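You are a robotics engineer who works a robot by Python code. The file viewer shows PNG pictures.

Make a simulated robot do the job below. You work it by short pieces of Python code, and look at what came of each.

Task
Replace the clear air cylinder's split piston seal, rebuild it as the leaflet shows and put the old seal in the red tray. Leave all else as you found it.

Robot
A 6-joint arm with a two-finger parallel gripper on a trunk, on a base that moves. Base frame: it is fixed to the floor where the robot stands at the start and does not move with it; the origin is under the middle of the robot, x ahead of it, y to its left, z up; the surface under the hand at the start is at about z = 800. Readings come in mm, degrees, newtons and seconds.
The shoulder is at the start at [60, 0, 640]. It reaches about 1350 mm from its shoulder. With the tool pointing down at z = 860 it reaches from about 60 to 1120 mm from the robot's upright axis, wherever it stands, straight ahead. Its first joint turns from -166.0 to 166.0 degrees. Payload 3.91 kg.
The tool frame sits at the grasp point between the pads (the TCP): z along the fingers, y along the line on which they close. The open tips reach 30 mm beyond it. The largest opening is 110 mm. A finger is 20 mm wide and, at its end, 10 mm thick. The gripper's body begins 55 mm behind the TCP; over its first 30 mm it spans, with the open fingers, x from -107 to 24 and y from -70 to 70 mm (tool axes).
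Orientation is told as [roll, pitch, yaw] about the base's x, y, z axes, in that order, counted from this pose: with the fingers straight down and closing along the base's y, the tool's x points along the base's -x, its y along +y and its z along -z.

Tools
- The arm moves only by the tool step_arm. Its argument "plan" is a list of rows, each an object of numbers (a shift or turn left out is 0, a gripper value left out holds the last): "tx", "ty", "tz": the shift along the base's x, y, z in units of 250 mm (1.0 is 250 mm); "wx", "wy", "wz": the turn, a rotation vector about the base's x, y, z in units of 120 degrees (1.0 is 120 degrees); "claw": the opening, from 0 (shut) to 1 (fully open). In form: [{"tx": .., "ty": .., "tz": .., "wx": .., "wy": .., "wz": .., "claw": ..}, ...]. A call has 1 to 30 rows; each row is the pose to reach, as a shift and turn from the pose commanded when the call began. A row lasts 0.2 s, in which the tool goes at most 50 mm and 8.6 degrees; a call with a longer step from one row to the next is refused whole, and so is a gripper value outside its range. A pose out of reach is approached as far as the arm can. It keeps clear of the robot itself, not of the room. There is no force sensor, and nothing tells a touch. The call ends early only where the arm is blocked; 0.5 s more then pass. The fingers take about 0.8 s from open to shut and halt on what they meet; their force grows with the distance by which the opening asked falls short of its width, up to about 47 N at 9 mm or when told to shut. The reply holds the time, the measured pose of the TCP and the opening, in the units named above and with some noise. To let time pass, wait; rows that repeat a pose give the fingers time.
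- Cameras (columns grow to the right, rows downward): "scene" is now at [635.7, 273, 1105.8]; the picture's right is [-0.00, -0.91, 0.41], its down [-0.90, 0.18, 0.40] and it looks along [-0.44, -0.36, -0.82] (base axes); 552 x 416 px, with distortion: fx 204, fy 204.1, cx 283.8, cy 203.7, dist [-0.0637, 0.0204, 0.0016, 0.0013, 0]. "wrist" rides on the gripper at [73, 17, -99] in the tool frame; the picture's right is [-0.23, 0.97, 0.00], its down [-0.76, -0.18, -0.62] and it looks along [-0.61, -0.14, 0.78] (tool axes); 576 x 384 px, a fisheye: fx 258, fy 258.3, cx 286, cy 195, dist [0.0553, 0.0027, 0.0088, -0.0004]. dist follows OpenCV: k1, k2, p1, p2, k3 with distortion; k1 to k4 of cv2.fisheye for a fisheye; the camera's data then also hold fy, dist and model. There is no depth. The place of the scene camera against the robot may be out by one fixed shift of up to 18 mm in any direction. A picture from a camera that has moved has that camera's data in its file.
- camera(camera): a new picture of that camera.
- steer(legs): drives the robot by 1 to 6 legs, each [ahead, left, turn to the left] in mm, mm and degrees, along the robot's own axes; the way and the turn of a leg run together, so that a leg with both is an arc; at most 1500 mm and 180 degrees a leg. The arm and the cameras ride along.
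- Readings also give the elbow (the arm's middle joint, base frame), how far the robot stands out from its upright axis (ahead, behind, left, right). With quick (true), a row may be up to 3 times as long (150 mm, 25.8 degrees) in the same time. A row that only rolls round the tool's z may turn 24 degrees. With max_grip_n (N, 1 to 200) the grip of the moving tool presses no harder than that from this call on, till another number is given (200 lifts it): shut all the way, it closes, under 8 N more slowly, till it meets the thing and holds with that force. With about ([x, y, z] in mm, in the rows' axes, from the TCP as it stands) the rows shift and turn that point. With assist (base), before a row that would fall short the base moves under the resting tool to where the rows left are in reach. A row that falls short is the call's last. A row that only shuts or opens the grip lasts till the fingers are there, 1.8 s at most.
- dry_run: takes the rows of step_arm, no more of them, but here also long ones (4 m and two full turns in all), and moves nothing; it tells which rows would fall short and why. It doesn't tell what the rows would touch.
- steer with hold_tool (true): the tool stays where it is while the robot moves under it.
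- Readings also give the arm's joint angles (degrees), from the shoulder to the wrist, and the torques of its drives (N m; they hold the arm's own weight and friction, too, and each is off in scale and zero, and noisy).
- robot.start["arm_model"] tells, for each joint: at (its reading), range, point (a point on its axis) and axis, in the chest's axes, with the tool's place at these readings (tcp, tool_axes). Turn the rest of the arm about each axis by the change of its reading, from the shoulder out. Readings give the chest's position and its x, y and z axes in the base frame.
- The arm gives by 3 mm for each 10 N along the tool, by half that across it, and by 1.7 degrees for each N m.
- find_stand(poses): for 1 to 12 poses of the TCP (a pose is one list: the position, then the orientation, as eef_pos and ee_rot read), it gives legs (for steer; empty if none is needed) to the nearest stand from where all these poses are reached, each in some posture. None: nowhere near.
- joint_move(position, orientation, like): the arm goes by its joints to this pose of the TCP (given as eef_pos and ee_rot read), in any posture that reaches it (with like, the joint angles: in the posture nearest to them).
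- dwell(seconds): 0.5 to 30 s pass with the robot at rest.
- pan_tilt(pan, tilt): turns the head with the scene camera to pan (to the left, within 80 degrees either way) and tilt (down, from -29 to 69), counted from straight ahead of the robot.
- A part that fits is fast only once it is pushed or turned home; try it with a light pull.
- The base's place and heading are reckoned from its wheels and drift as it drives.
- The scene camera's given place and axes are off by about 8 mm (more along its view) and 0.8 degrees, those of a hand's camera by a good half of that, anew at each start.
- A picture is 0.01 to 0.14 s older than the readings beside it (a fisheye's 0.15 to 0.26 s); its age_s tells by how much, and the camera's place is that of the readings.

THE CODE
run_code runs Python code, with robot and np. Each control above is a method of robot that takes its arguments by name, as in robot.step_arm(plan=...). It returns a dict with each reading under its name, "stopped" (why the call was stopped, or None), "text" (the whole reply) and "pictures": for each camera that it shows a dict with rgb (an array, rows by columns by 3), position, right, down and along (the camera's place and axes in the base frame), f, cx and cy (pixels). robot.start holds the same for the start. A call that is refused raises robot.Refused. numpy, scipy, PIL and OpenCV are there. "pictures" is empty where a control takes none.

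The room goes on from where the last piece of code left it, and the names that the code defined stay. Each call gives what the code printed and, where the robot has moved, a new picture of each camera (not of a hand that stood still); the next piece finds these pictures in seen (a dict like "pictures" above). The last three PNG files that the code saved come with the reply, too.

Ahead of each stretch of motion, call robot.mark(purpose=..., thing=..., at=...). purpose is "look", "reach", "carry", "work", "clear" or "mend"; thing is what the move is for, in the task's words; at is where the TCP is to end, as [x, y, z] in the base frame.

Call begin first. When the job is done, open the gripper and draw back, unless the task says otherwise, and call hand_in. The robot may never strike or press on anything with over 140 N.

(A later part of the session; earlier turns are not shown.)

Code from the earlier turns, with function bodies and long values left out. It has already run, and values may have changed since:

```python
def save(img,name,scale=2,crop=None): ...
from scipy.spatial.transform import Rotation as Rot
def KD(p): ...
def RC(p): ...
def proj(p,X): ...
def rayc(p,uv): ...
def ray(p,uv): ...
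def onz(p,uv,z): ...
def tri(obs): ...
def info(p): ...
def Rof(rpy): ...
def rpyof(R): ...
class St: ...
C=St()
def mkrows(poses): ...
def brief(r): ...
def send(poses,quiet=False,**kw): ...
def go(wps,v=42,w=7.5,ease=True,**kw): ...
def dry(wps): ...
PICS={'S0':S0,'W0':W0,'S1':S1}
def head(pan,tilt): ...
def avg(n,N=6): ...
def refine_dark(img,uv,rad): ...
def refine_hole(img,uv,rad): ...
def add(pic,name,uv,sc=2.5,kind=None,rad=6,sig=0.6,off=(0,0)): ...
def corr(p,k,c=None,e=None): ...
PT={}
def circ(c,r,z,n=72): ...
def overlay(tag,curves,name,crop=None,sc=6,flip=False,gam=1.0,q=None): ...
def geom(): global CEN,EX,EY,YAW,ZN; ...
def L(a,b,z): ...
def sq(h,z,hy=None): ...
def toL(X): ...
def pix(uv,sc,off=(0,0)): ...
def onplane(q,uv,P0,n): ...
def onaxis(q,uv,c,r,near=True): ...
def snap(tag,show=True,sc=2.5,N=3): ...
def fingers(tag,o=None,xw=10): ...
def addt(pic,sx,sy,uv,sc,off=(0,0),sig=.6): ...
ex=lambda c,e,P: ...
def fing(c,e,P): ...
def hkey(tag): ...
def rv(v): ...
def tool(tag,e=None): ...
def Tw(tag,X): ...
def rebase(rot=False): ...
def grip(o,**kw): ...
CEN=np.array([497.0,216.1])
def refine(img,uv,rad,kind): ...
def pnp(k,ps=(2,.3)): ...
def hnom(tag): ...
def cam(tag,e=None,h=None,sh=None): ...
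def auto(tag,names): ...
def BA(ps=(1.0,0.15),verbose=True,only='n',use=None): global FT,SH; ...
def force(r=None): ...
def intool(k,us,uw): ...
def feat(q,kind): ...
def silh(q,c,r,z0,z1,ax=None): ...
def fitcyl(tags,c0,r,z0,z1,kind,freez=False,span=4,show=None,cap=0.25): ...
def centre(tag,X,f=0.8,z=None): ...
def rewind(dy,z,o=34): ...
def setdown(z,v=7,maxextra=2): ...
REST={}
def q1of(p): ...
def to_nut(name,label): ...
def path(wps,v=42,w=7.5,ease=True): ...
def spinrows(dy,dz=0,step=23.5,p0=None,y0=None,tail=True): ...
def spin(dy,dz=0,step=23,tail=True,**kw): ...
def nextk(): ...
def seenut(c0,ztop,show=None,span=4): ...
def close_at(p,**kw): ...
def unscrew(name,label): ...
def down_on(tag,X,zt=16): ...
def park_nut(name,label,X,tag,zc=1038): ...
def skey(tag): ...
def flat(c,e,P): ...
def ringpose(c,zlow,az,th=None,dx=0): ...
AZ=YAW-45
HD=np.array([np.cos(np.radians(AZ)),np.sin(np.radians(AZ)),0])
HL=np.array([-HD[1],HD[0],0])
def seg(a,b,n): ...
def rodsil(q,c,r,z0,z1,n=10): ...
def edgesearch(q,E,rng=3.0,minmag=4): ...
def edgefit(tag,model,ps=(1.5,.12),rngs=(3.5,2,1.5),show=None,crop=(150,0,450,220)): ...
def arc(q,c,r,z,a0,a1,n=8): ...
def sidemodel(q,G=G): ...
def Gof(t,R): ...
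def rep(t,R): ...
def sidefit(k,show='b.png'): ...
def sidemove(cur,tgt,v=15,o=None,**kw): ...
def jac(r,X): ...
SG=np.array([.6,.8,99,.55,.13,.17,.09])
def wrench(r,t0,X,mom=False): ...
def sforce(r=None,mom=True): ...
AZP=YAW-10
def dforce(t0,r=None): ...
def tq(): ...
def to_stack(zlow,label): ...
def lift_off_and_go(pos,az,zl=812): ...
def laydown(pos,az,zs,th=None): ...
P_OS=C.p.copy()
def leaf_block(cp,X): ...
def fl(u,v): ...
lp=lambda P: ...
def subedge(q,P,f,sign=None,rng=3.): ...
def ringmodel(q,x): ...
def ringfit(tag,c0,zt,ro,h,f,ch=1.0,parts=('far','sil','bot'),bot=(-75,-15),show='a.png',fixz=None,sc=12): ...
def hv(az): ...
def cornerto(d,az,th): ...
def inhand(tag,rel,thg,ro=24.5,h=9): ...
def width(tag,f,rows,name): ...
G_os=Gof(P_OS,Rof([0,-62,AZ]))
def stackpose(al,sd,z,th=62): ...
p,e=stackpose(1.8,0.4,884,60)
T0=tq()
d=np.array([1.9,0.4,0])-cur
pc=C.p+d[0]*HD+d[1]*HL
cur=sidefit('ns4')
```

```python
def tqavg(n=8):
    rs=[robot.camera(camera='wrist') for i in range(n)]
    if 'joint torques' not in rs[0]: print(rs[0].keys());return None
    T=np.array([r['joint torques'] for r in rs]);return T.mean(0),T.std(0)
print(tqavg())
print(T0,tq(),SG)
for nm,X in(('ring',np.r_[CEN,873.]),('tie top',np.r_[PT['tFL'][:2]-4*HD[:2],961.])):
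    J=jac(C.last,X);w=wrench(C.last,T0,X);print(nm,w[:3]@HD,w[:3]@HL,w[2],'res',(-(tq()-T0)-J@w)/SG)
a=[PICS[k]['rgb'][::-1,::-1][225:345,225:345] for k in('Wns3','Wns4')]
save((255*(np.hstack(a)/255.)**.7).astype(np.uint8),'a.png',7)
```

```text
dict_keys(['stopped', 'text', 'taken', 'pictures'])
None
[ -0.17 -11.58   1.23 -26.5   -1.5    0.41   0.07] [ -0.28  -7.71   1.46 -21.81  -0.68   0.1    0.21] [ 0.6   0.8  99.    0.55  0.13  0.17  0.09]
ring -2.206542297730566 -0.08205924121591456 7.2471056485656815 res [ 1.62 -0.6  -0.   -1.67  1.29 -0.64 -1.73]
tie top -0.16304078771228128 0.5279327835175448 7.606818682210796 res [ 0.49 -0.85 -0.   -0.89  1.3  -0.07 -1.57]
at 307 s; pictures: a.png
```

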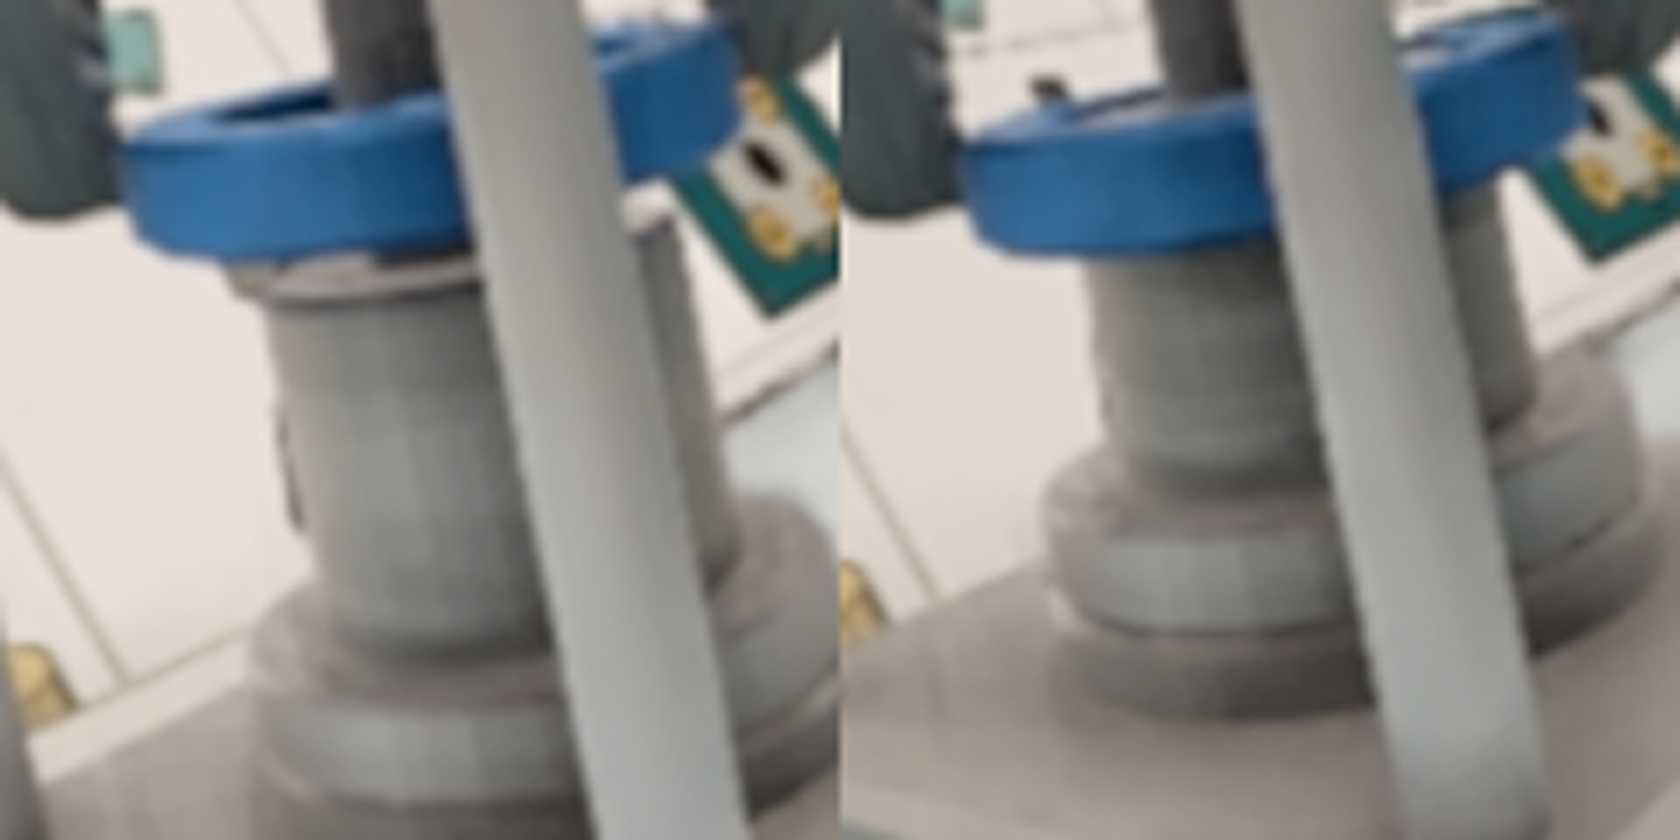

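```python
robot.mark(purpose="work",thing="the new blue seal, onto the piston",at=[float(v) for v in C.p-[0,0,21]])
send([(C.p.copy(),C.R,0.0),(C.p+0.3*HL-[0,0,1.0],C.R,0.0),(C.p+0.4*HL-[0,0,2.5],C.R,0.0),(C.p+0.4*HL-[0,0,3],C.R,0.0)],max_grip_n=8);sforce(mom=False)
cur=sidefit('ns5')
```

```text
t 307.9 pos [479.6, 226.4, 894.1] rot [0.7, -60.6, -29.1] open 48.7 stopped None | cmd [480.58 226.34 892.57] [ -0.   -60.   -28.37] 
   q [-49.9, -13.4, 0.0, 133.1, -68.3, 66.4, 112.4] tq [-0.21, -4.64, 0.54, -20.31, -0.11, -0.3, 0.0]
   force along -3.3 side -1.0 up 11.5 | moment [ 0.  0. -0.]
Wns5 seen [478.59 226.11 893.5 ] [  0.77 -60.59 -29.02] read [479.6 226.4 894.1] | res [-0.3  0.1  0.3 -0.2  0.3 -0.3  0.1  0.1]
corner: along 0.3 side -0.1 z 870.1
at 308 s; pictures: scene, wrist, b.png
```

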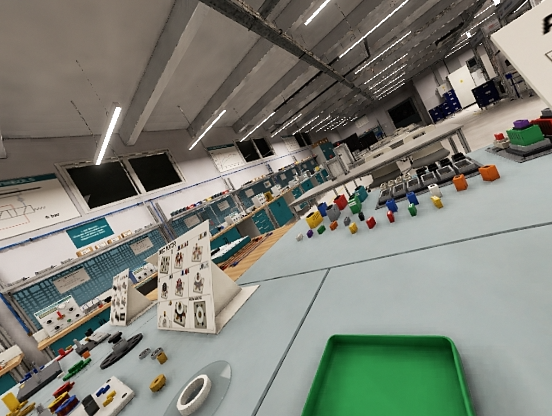

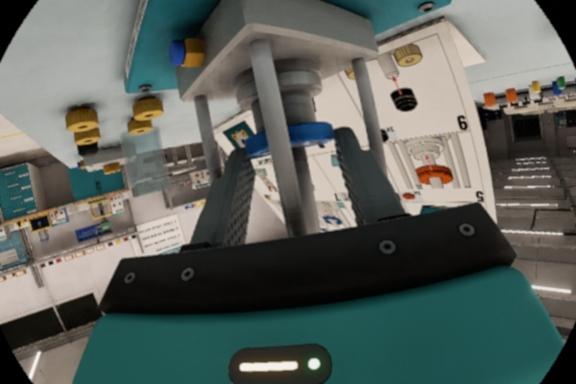

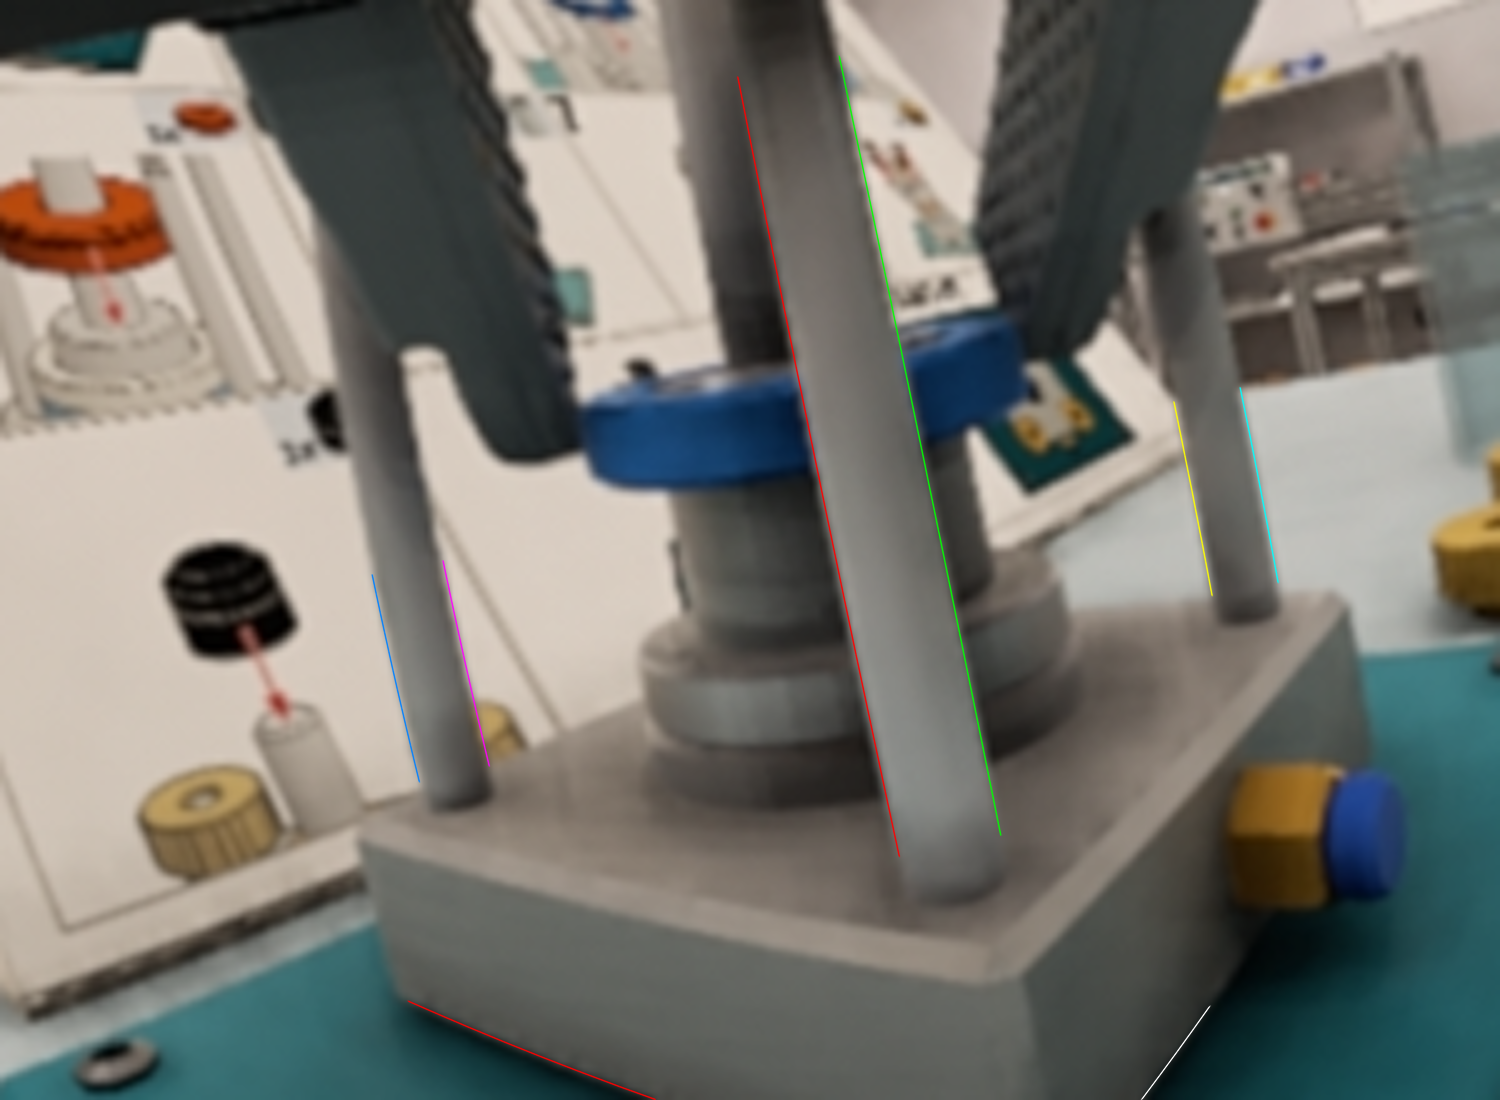

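```python
def hyp(r,T0):
    for nm,X in(('ring',np.r_[CEN,873.]),('ring far',np.r_[CEN+16*HD[:2],873.]),('ring near',np.r_[CEN-16*HD[:2],873.]),('tie top',np.r_[PT['tFL'][:2]-4*HD[:2],961.]),('tie 945',np.r_[PT['tFL'][:2]-4*HD[:2],945.]),('rod top',np.r_[CEN-8*HD[:2],990.]),('BL',np.r_[PT['tBL'][:2],885.]),('FR',np.r_[PT['tFR'][:2],885.])):
        J=jac(r,X);w=wrench(r,T0,X);res=(-(np.array(r['joint torques'])-T0)-J@w)/SG;print('%-10s along %5.1f side %5.1f up %5.1f chi2 %.1f'%(nm,w[:3]@HD,w[:3]@HL,w[2],res@res),res)
hyp(C.last,T0)
for r in C.log[-8:]: print(r['clock'],r['eef_pos'],r['ee_rot'],r['joint torques'])
for k in('Wns3','Wns4','Wns5'):
    t,R=tool(k);print(k,np.degrees(Rot.from_matrix(R@PICS[k]['cmd'][1].T).as_rotvec())@np.c_[HD,HL,[0,0,1]],(t-PICS[k]['cmd'][0])@np.c_[HD,HL,[0,0,1]])
a=[PICS[k]['rgb'][::-1,::-1][195:345,225:345] for k in('Wns4','Wns5')]
save((255*(np.hstack(a)/255.)**.7).astype(np.uint8),'a.png',7)
```

```text
ring       along  -3.3 side  -1.0 up  11.5 chi2 10.0 [ 1.78 -1.76  0.01 -0.96  1.14 -1.06  0.58]
ring far   along  -3.6 side  -0.9 up  11.0 chi2 13.3 [ 2.03 -1.95  0.01 -1.36  1.36 -1.17  0.53]
ring near  along  -2.8 side  -1.0 up  11.9 chi2 7.1 [ 1.48 -1.58  0.01 -0.55  0.89 -0.92  0.65]
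tie top    along  -1.4 side  -1.5 up  12.4 chi2 2.5 [ 0.4  -1.17  0.01 -0.03  0.4  -0.85 -0.26]
tie 945    along  -1.5 side  -1.5 up  12.5 chi2 2.4 [ 0.48 -1.13  0.01 -0.    0.34 -0.9  -0.04]
rod top    along  -1.1 side  -1.1 up  10.5 chi2 11.7 [ 0.27 -2.21  0.01 -1.44  1.71 -1.18 -0.6 ]
BL         along  -3.1 side  -2.0 up  11.0 chi2 17.8 [ 1.41 -1.08  0.01 -1.14  0.06 -0.23 -3.64]
FR         along  -4.1 side   0.4 up  10.7 chi2 40.0 [ 2.62 -3.11  0.01 -1.85  0.58 -1.15  4.28]
294.4 [512.5, 412.0, 828.3] [-0.2, -54.1, -8.1] [-1.02, -29.5, -0.19, -25.31, -1.3, 0.6, 0.08]
296.7 [586.7, 510.1, 860.3] [0.1, -55.2, -8.4] [0.39, -41.86, 1.56, -26.49, -1.41, 0.29, 0.18]
298.5 [600.7, 513.6, 831.2] [-0.5, -57.1, -8.1] [-0.3, -45.95, 0.63, -25.67, -1.19, 0.62, 0.11]
299.5 [600.8, 513.7, 831.3] [0.4, -57.1, -8.7] [-0.81, -44.44, 0.85, -25.76, -1.33, 0.55, 0.06]
303.2 [482.5, 225.4, 1027.6] [-0.2, -59.9, -28.0] [-0.28, -9.86, 1.01, -28.42, -1.76, 0.1, 0.17]
305.4 [480.3, 226.3, 907.3] [0.0, -60.0, -28.0] [-0.17, -11.58, 1.23, -26.5, -1.5, 0.41, 0.07]
307.0 [478.9, 225.7, 895.8] [0.1, -60.2, -28.1] [-0.28, -7.71, 1.46, -21.81, -0.68, 0.1, 0.21]
307.9 [479.6, 226.4, 894.1] [0.7, -60.6, -29.1] [-0.21, -4.64, 0.54, -20.31, -0.11, -0.3, 0.0]
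Wns3 [0.01 0.   0.35] [ 0.2  -0.25 -2.27]
Wns4 [ 0.12 -0.2   0.42] [-1.12 -0.86 -0.7 ]
Wns5 [ 0.38 -0.59  0.02] [-1.65 -1.14  0.93]
at 308 s; pictures: a.png
```

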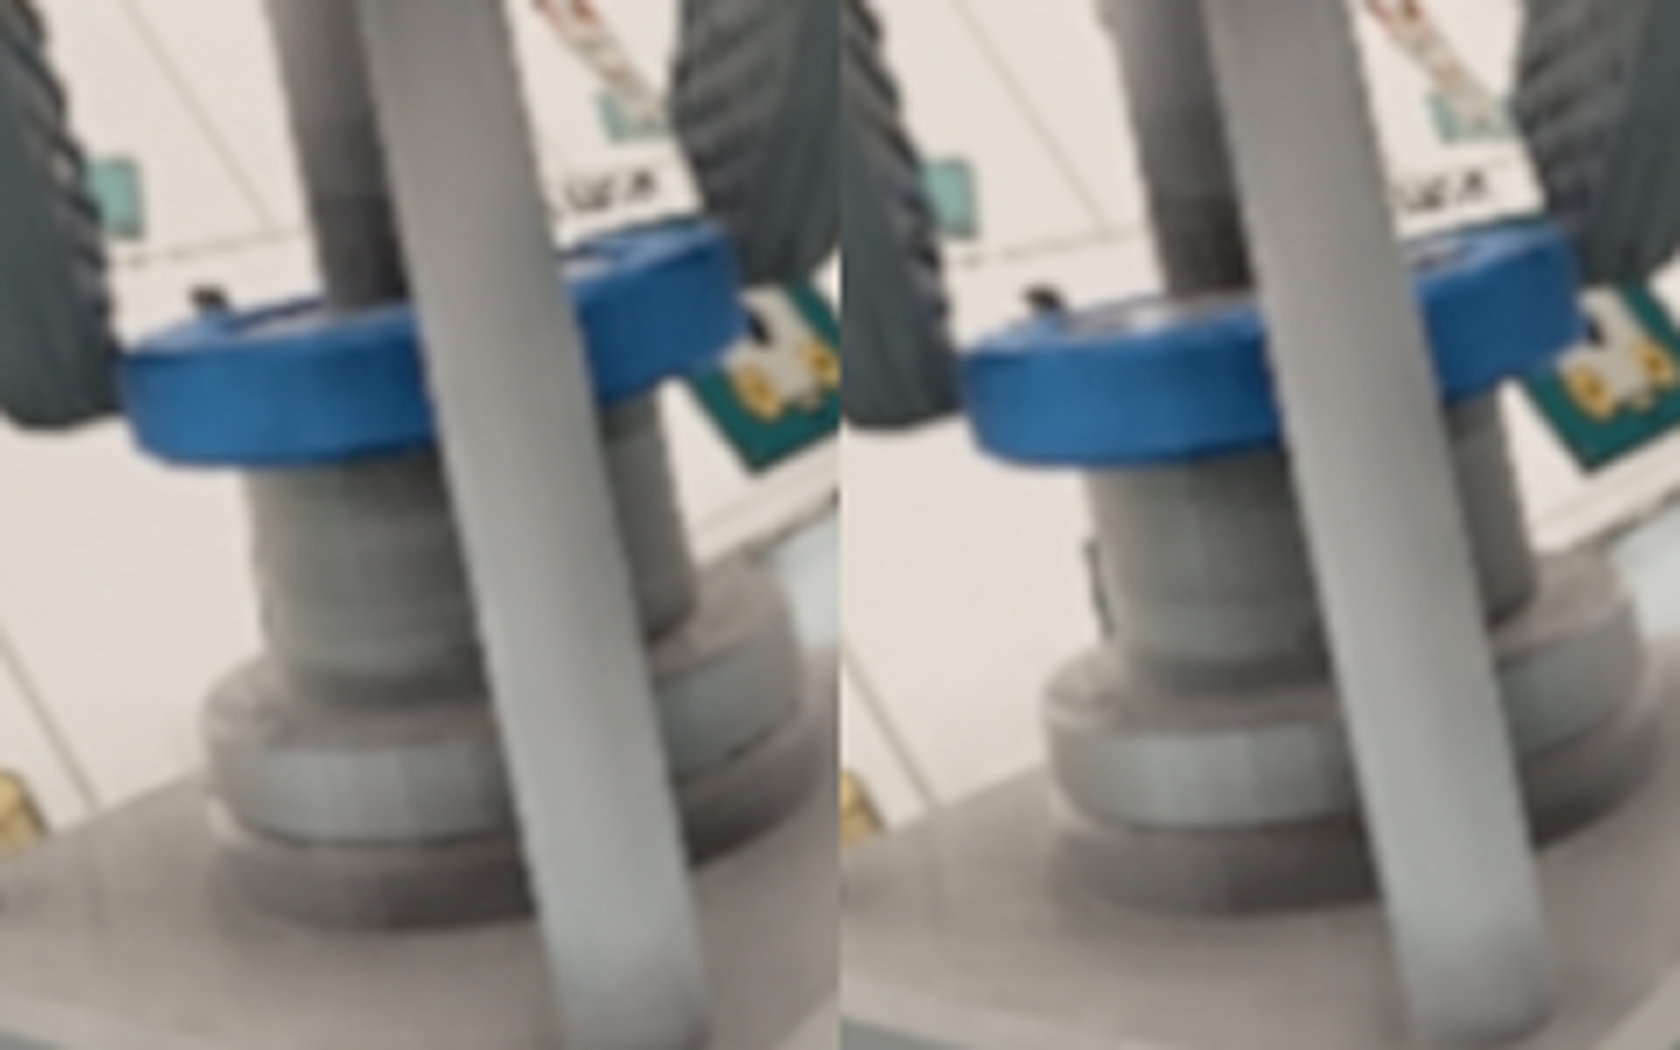

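```python
g=Gof(C.p,C.R)
pa,ea=ringpose(g,g[2]+3.5,AZ,61.5);pb,eb=ringpose(g,g[2]+2,AZ,63);pc,ec=ringpose(g,g[2]-5,AZ,63)
go([(pa,ea,None),(pb,eb,None),(pc,ec,None)],v=3.5,w=1.5);sforce(mom=False);hyp(C.last,T0)
cur=sidefit('ns6')
```

```text
t 309.4 pos [480.9, 226.9, 885.4] rot [-0.3, -63.0, -28.1] open 48.7 stopped None | cmd [479.51 226.91 886.44] [  0.   -63.   -28.37] 
   q [-50.5, -12.6, 0.0, 134.4, -71.4, 67.4, 115.3] tq [0.47, -12.82, 1.21, -25.39, -1.51, 0.64, 0.16]
   force along -0.7 side 1.4 up 0.0 | moment [-0.  0.  0.]
ring       along  -0.7 side   1.4 up   0.0 chi2 4.6 [ 0.05  1.2   0.   -1.22  0.57  0.54 -1.03]
ring far   along  -0.7 side   1.3 up  -0.0 chi2 4.6 [ 0.05  1.21  0.   -1.28  0.59  0.56 -0.92]
ring near  along  -0.7 side   1.5 up   0.0 chi2 4.6 [ 0.05  1.19  0.   -1.16  0.54  0.5  -1.15]
tie top    along  -0.3 side   2.0 up  -0.2 chi2 3.3 [-0.12  0.66  0.   -1.31  1.01  0.3   0.17]
tie 945    along  -0.4 side   2.1 up  -0.2 chi2 3.1 [-0.01  0.69  0.   -1.22  0.97  0.45 -0.11]
rod top    along  -0.0 side   1.4 up  -0.2 chi2 4.7 [-0.43  0.84  0.   -1.65  0.9   0.    0.48]
BL         along  -0.3 side   1.5 up  -0.3 chi2 4.3 [-0.14  0.96  0.   -1.42  0.67  0.67 -0.67]
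FR         along  -0.9 side   1.5 up   0.2 chi2 4.2 [ 0.21  1.24  0.   -1.02  0.7   0.41 -0.98]
Wns6 seen [479.13 226.4  885.02] [ -0.24 -63.02 -28.13] read [480.9 226.9 885.4] | res [-0.3  0.4  0.3 -0.3  0.1  0.1 -0.  -0. ]
corner: along 1.6 side 0.3 z 862.5
at 309 s; pictures: scene, wrist, b.png
```

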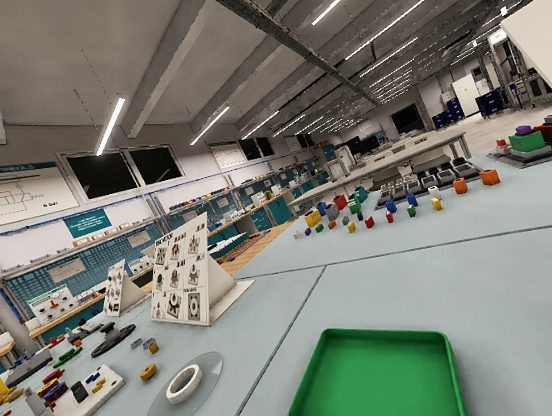

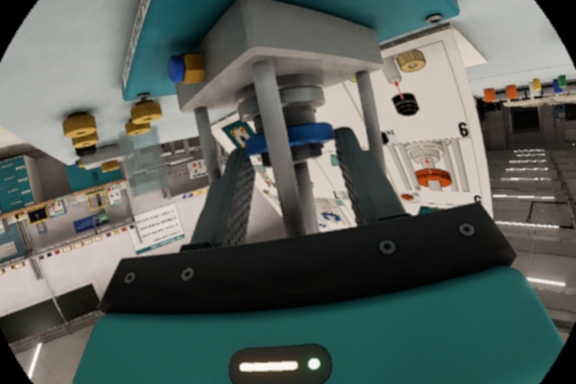

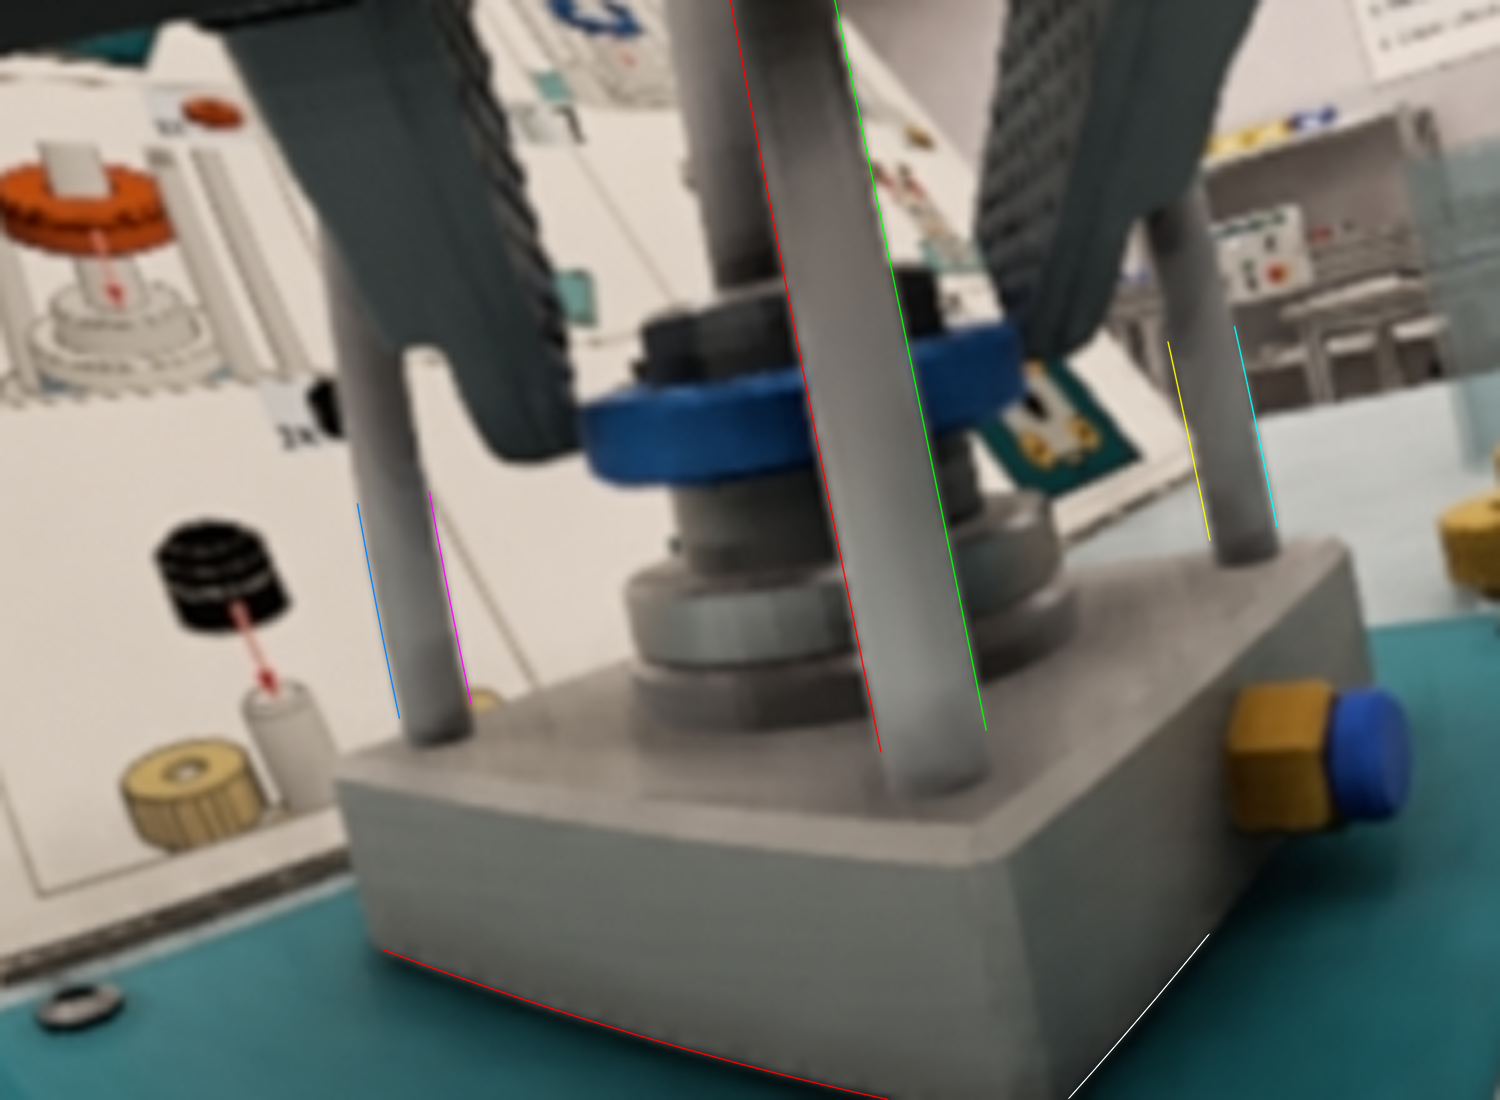

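```python
go([(C.p-[0,0,11.8],None,None)],v=5);sforce(mom=False)
cur=sidefit('ns7')
```

```text
t 310.5 pos [479.2, 226.6, 875.2] rot [0.1, -63.3, -28.5] open 48.7 stopped None | cmd [479.51 226.91 874.64] [  0.   -63.   -28.37] 
   q [-50.6, -12.1, 0.0, 135.3, -72.2, 67.1, 117.1] tq [-1.31, -10.94, 0.95, -22.27, -0.45, 0.09, 0.0]
   force along 3.5 side 1.6 up 4.6 | moment [ 0.  0. -0.]
Wns7 seen [478.59 225.51 873.72] [  0.08 -63.28 -28.35] read [479.2 226.6 875.2] | res [-0.4 -0.   0.3 -0.3  0.2 -0.3  0.1  0.1]
corner: along 1.7 side -0.7 z 851.3
at 311 s; pictures: scene, wrist, b.png
```

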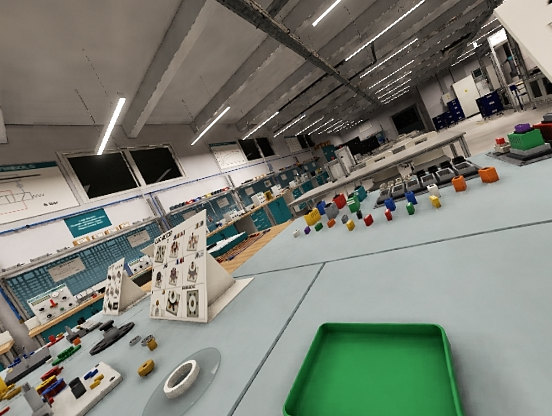

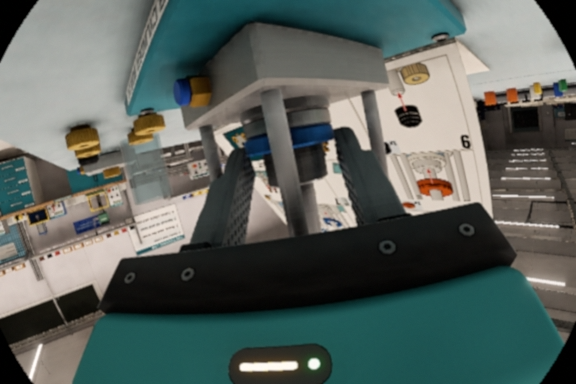

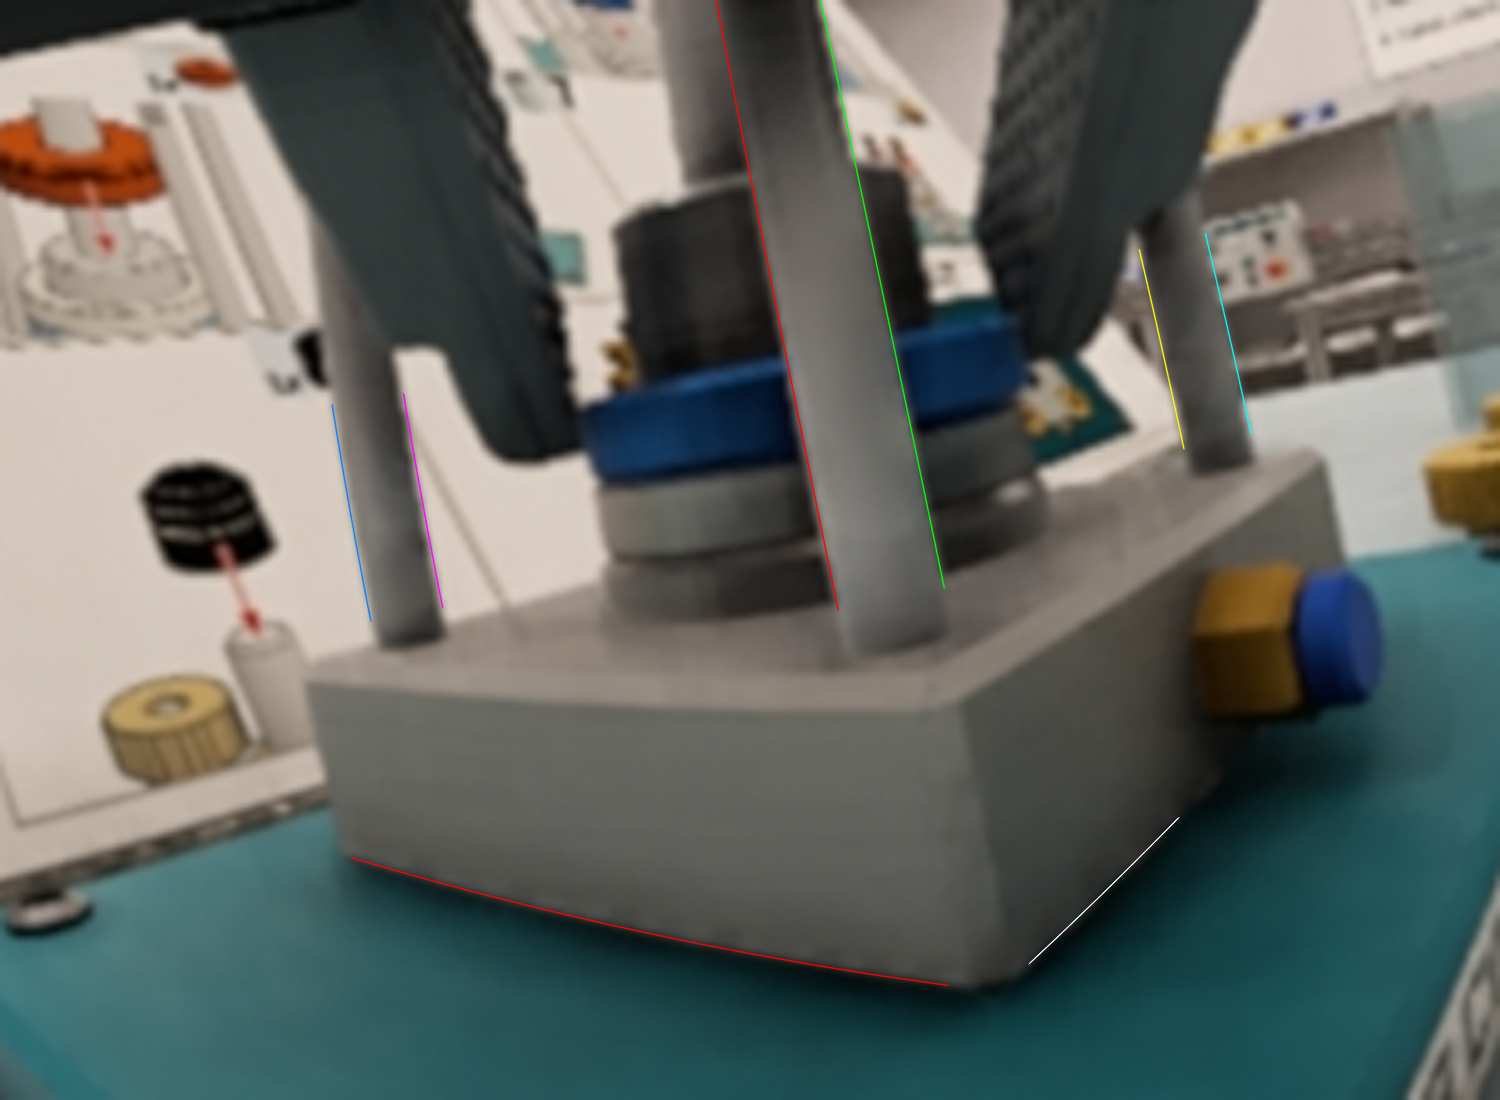

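```python
def from_stack(pos,az,label,th=62):
    robot.mark(purpose="clear",thing=label[0],at=[float(v) for v in C.p-85*HD])
    grip(57,quiet=True,max_grip_n=200)
    robot.mark(purpose="reach",thing=label[1],at=[float(v) for v in pos])
    p0=C.p.copy();p1=p0-80*HD+[0,0,5]
    go([(p0-22*HD+[0,0,1],None,None),(p1,None,None),(0.5*p1+0.5*pos+[0,0,28],(0,-62,0.5*(AZ+az)),62),(pos+[0,0,24],(0,-th,az),None),(pos,None,None)],v=26)
from_stack(REST['wh'][0]+[0,0,1.2],AZP,("the new blue seal","the white ring"))
snap('wh6',show=False,N=4)
a=[PICS[k]['rgb'][::-1,::-1][180:300,200:380] for k in('Wwh5','Wwh6')]
save((255*(np.vstack(a)/255.)**.8).astype(np.uint8),'a.png',6)
print(PICS['Wwh5']['tcp'],PICS['Wwh5']['cmd'][0],PICS['Wwh5']['open'])
```

```text
t 314.4 pos [295.3, 424.5, 824.1] rot [-0.1, -62.3, 6.8] open 61.4 stopped None | cmd [295.04 426.02 825.81] [  0.   -62.     6.66] 
   q [-82.3, -8.9, 0.0, 138.4, -75.6, 62.3, 122.4] tq [-0.42, -15.16, 0.61, -23.46, -1.26, 0.88, 0.1]
[295.5 423.7 823.5] [295.04 426.02 824.61] 56.8
at 314 s; pictures: scene, wrist, a.png
```

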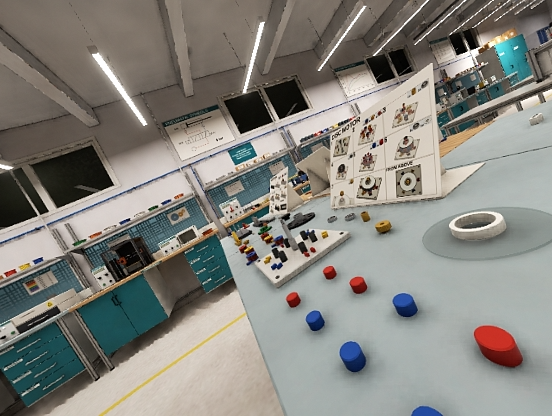

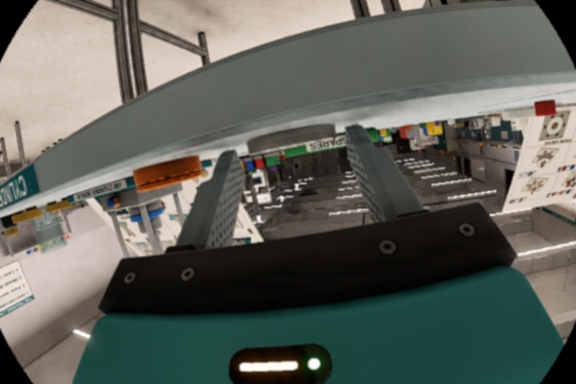

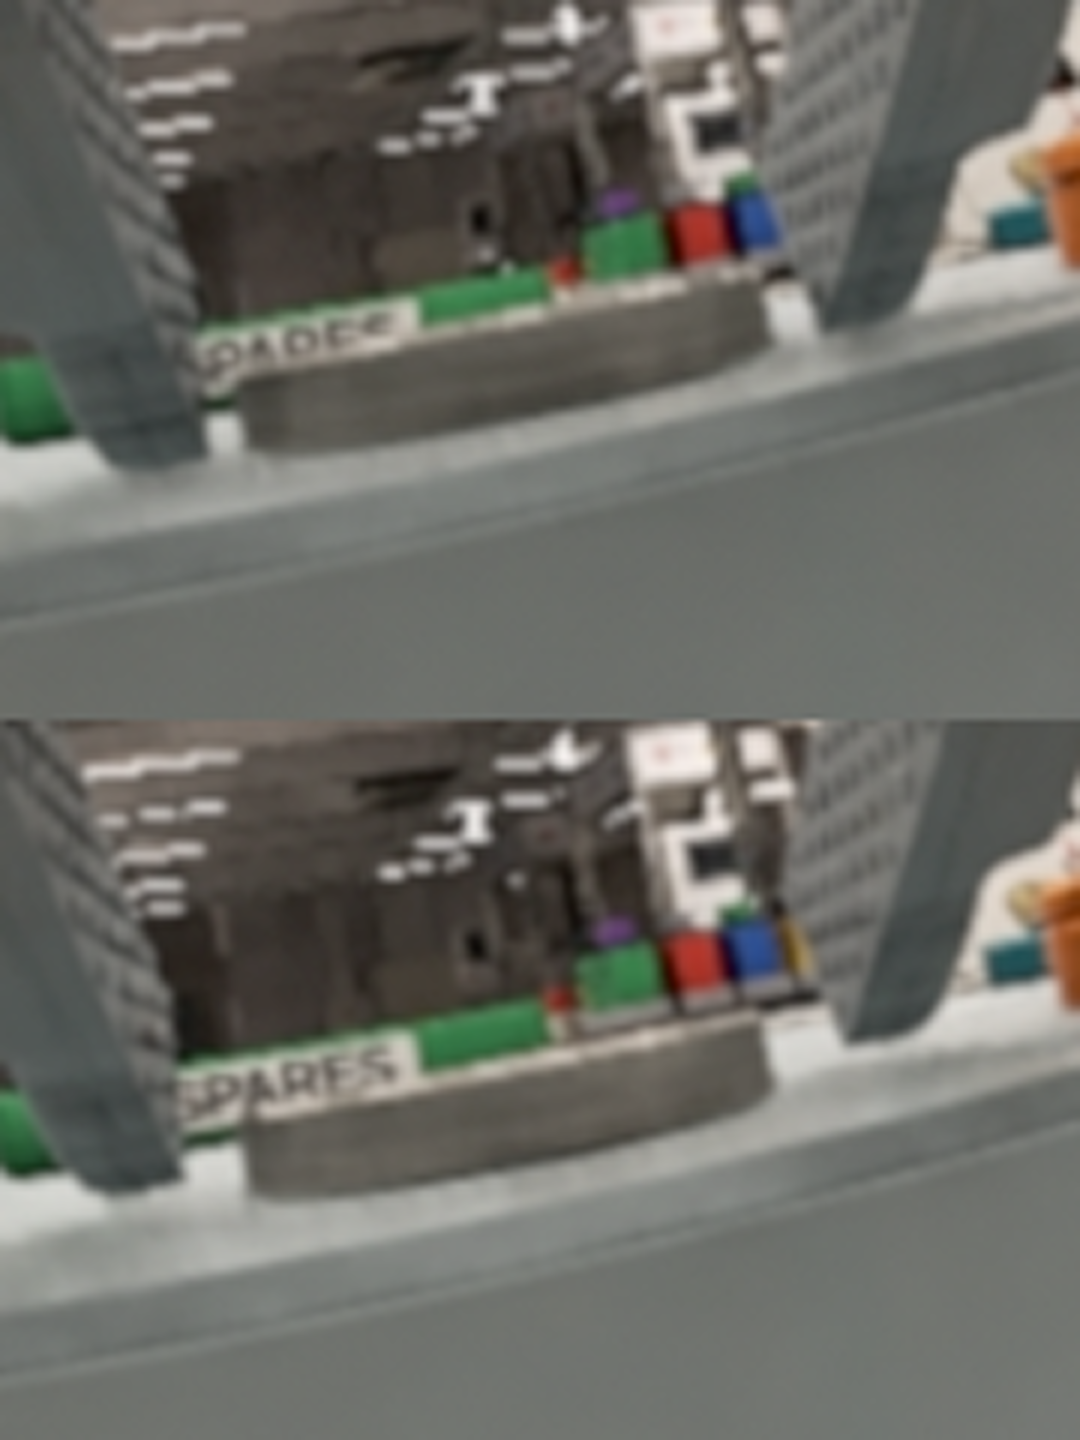

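```python
close_at(C.p.copy(),max_grip_n=18)
assert 46<C.last['opening']<51
def over_rod(label,z=1003,al=1.8,th=62.7):
    pH,eH=stackpose(al,0.4,z,th);robot.mark(purpose="carry",thing=label,at=[float(v) for v in stackpose(al,.4,860,th)[0]])
    p0=C.p.copy()
    return [(p0+[0,0,30],None,None),(0.55*p0+0.45*(pH-70*HD)+[0,0,30],(0,-62,0.5*(C.yaw+AZ)),None),(pH-60*HD+[0,0,2],(0,-th,AZ+2),None),(pH-8*HD+[0,0,3],eH,None),(pH,eH,None)]
go(over_rod("the white ring"),v=32)
snap('wh7',show=False,N=4);save(PICS['Wwh7']['rgb'][::-1,::-1],'a.png',5,crop=(150,150,450,384))
```

```text
t 315.4 pos [295.0, 424.9, 824.1] rot [-0.4, -62.0, 7.0] open 48.1 stopped None | cmd [295.04 426.02 825.81] [  0.   -62.     6.66] 
   q [-82.3, -8.9, 0.0, 138.3, -75.4, 62.3, 122.1] tq [-1.53, -14.47, 1.67, -22.66, -1.12, 0.81, 0.17]
t 318.7 pos [477.8, 226.8, 1025.8] rot [0.1, -63.0, -28.5] open 48.1 stopped None | cmd [ 479.25  227.76 1027.55] [ -0.   -62.7  -28.37] 
   q [-50.8, -17.6, 0.0, 122.9, -65.8, 73.7, 99.2] tq [-0.44, -7.99, 0.66, -26.96, -1.85, 0.1, 0.27]
at 319 s; pictures: scene, wrist, a.png
```

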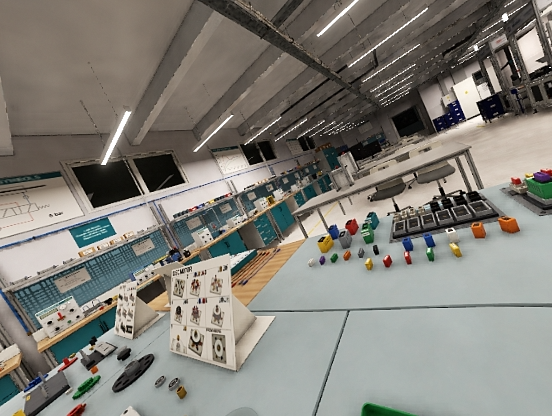

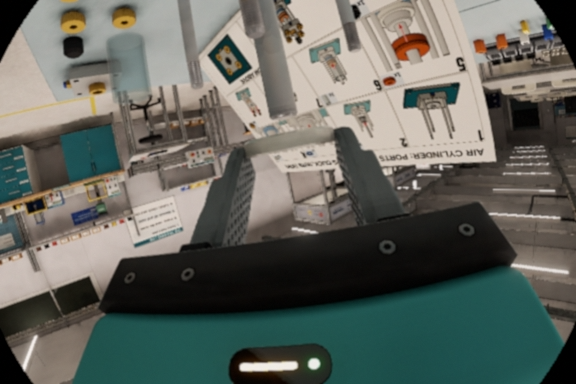

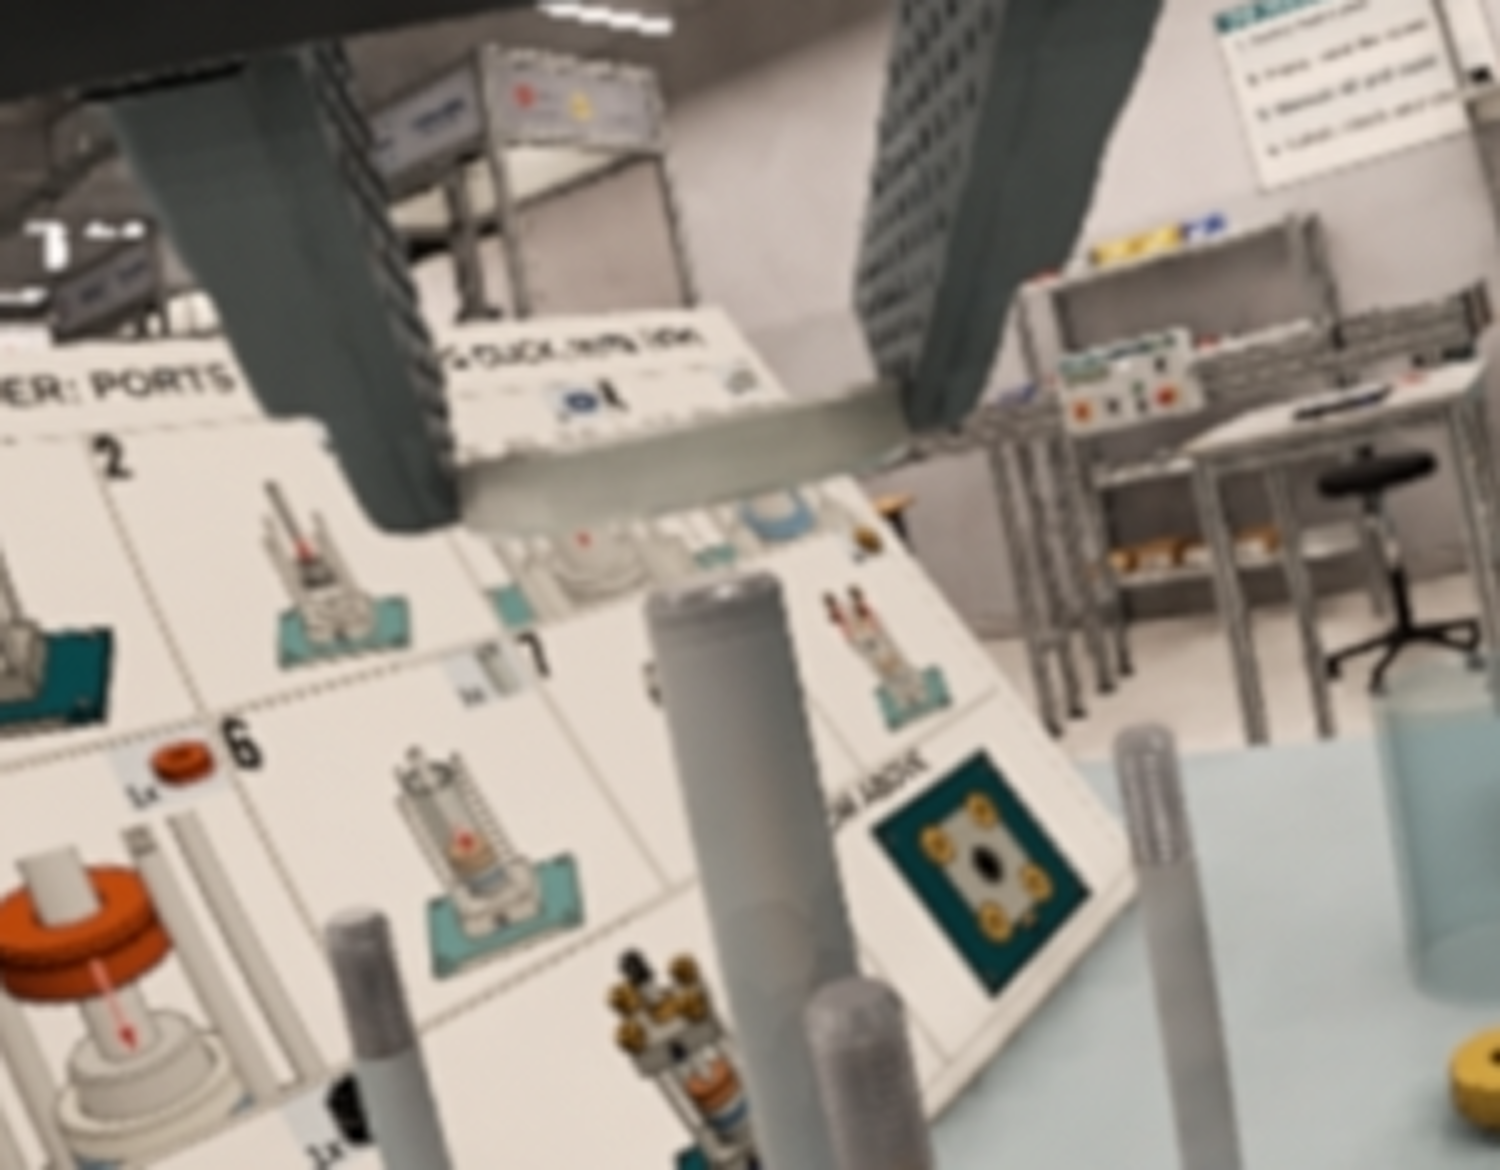

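```python
p,e=stackpose(1.9,0.2,883,62.7)
go([(p,e,None)],v=20)
T0=tq();cur=sidefit('wh8')
print(rep(*tool('Wwh2')),rep(*tool('Wwh3')))
```

```text
t 320.7 pos [479.9, 226.3, 907.4] rot [0.0, -63.0, -28.4] open 48.1 stopped None | cmd [479.24 227.54 907.55] [ -0.   -62.7  -28.37] 
   q [-50.5, -13.7, 0.0, 132.8, -70.4, 68.3, 112.7] tq [-0.43, -11.39, 0.82, -26.12, -1.52, 0.57, 0.19]
Wwh8 seen [478.69 226.18 907.41] [  0.16 -62.99 -28.49] read [479.9 226.3 907.4] | res [-0.3  0.3  0.3 -0.2  0.3 -0.2  9.   9. ]
corner: along 1.3 side -0.1 z 884.9
corner: along 2.3 side 0.5 z 858.6
corner: along 3.3 side -0.3 z 883.4
[  2.26   0.53 858.64] [  3.29  -0.27 883.43]
at 321 s; pictures: scene, wrist, b.png
```

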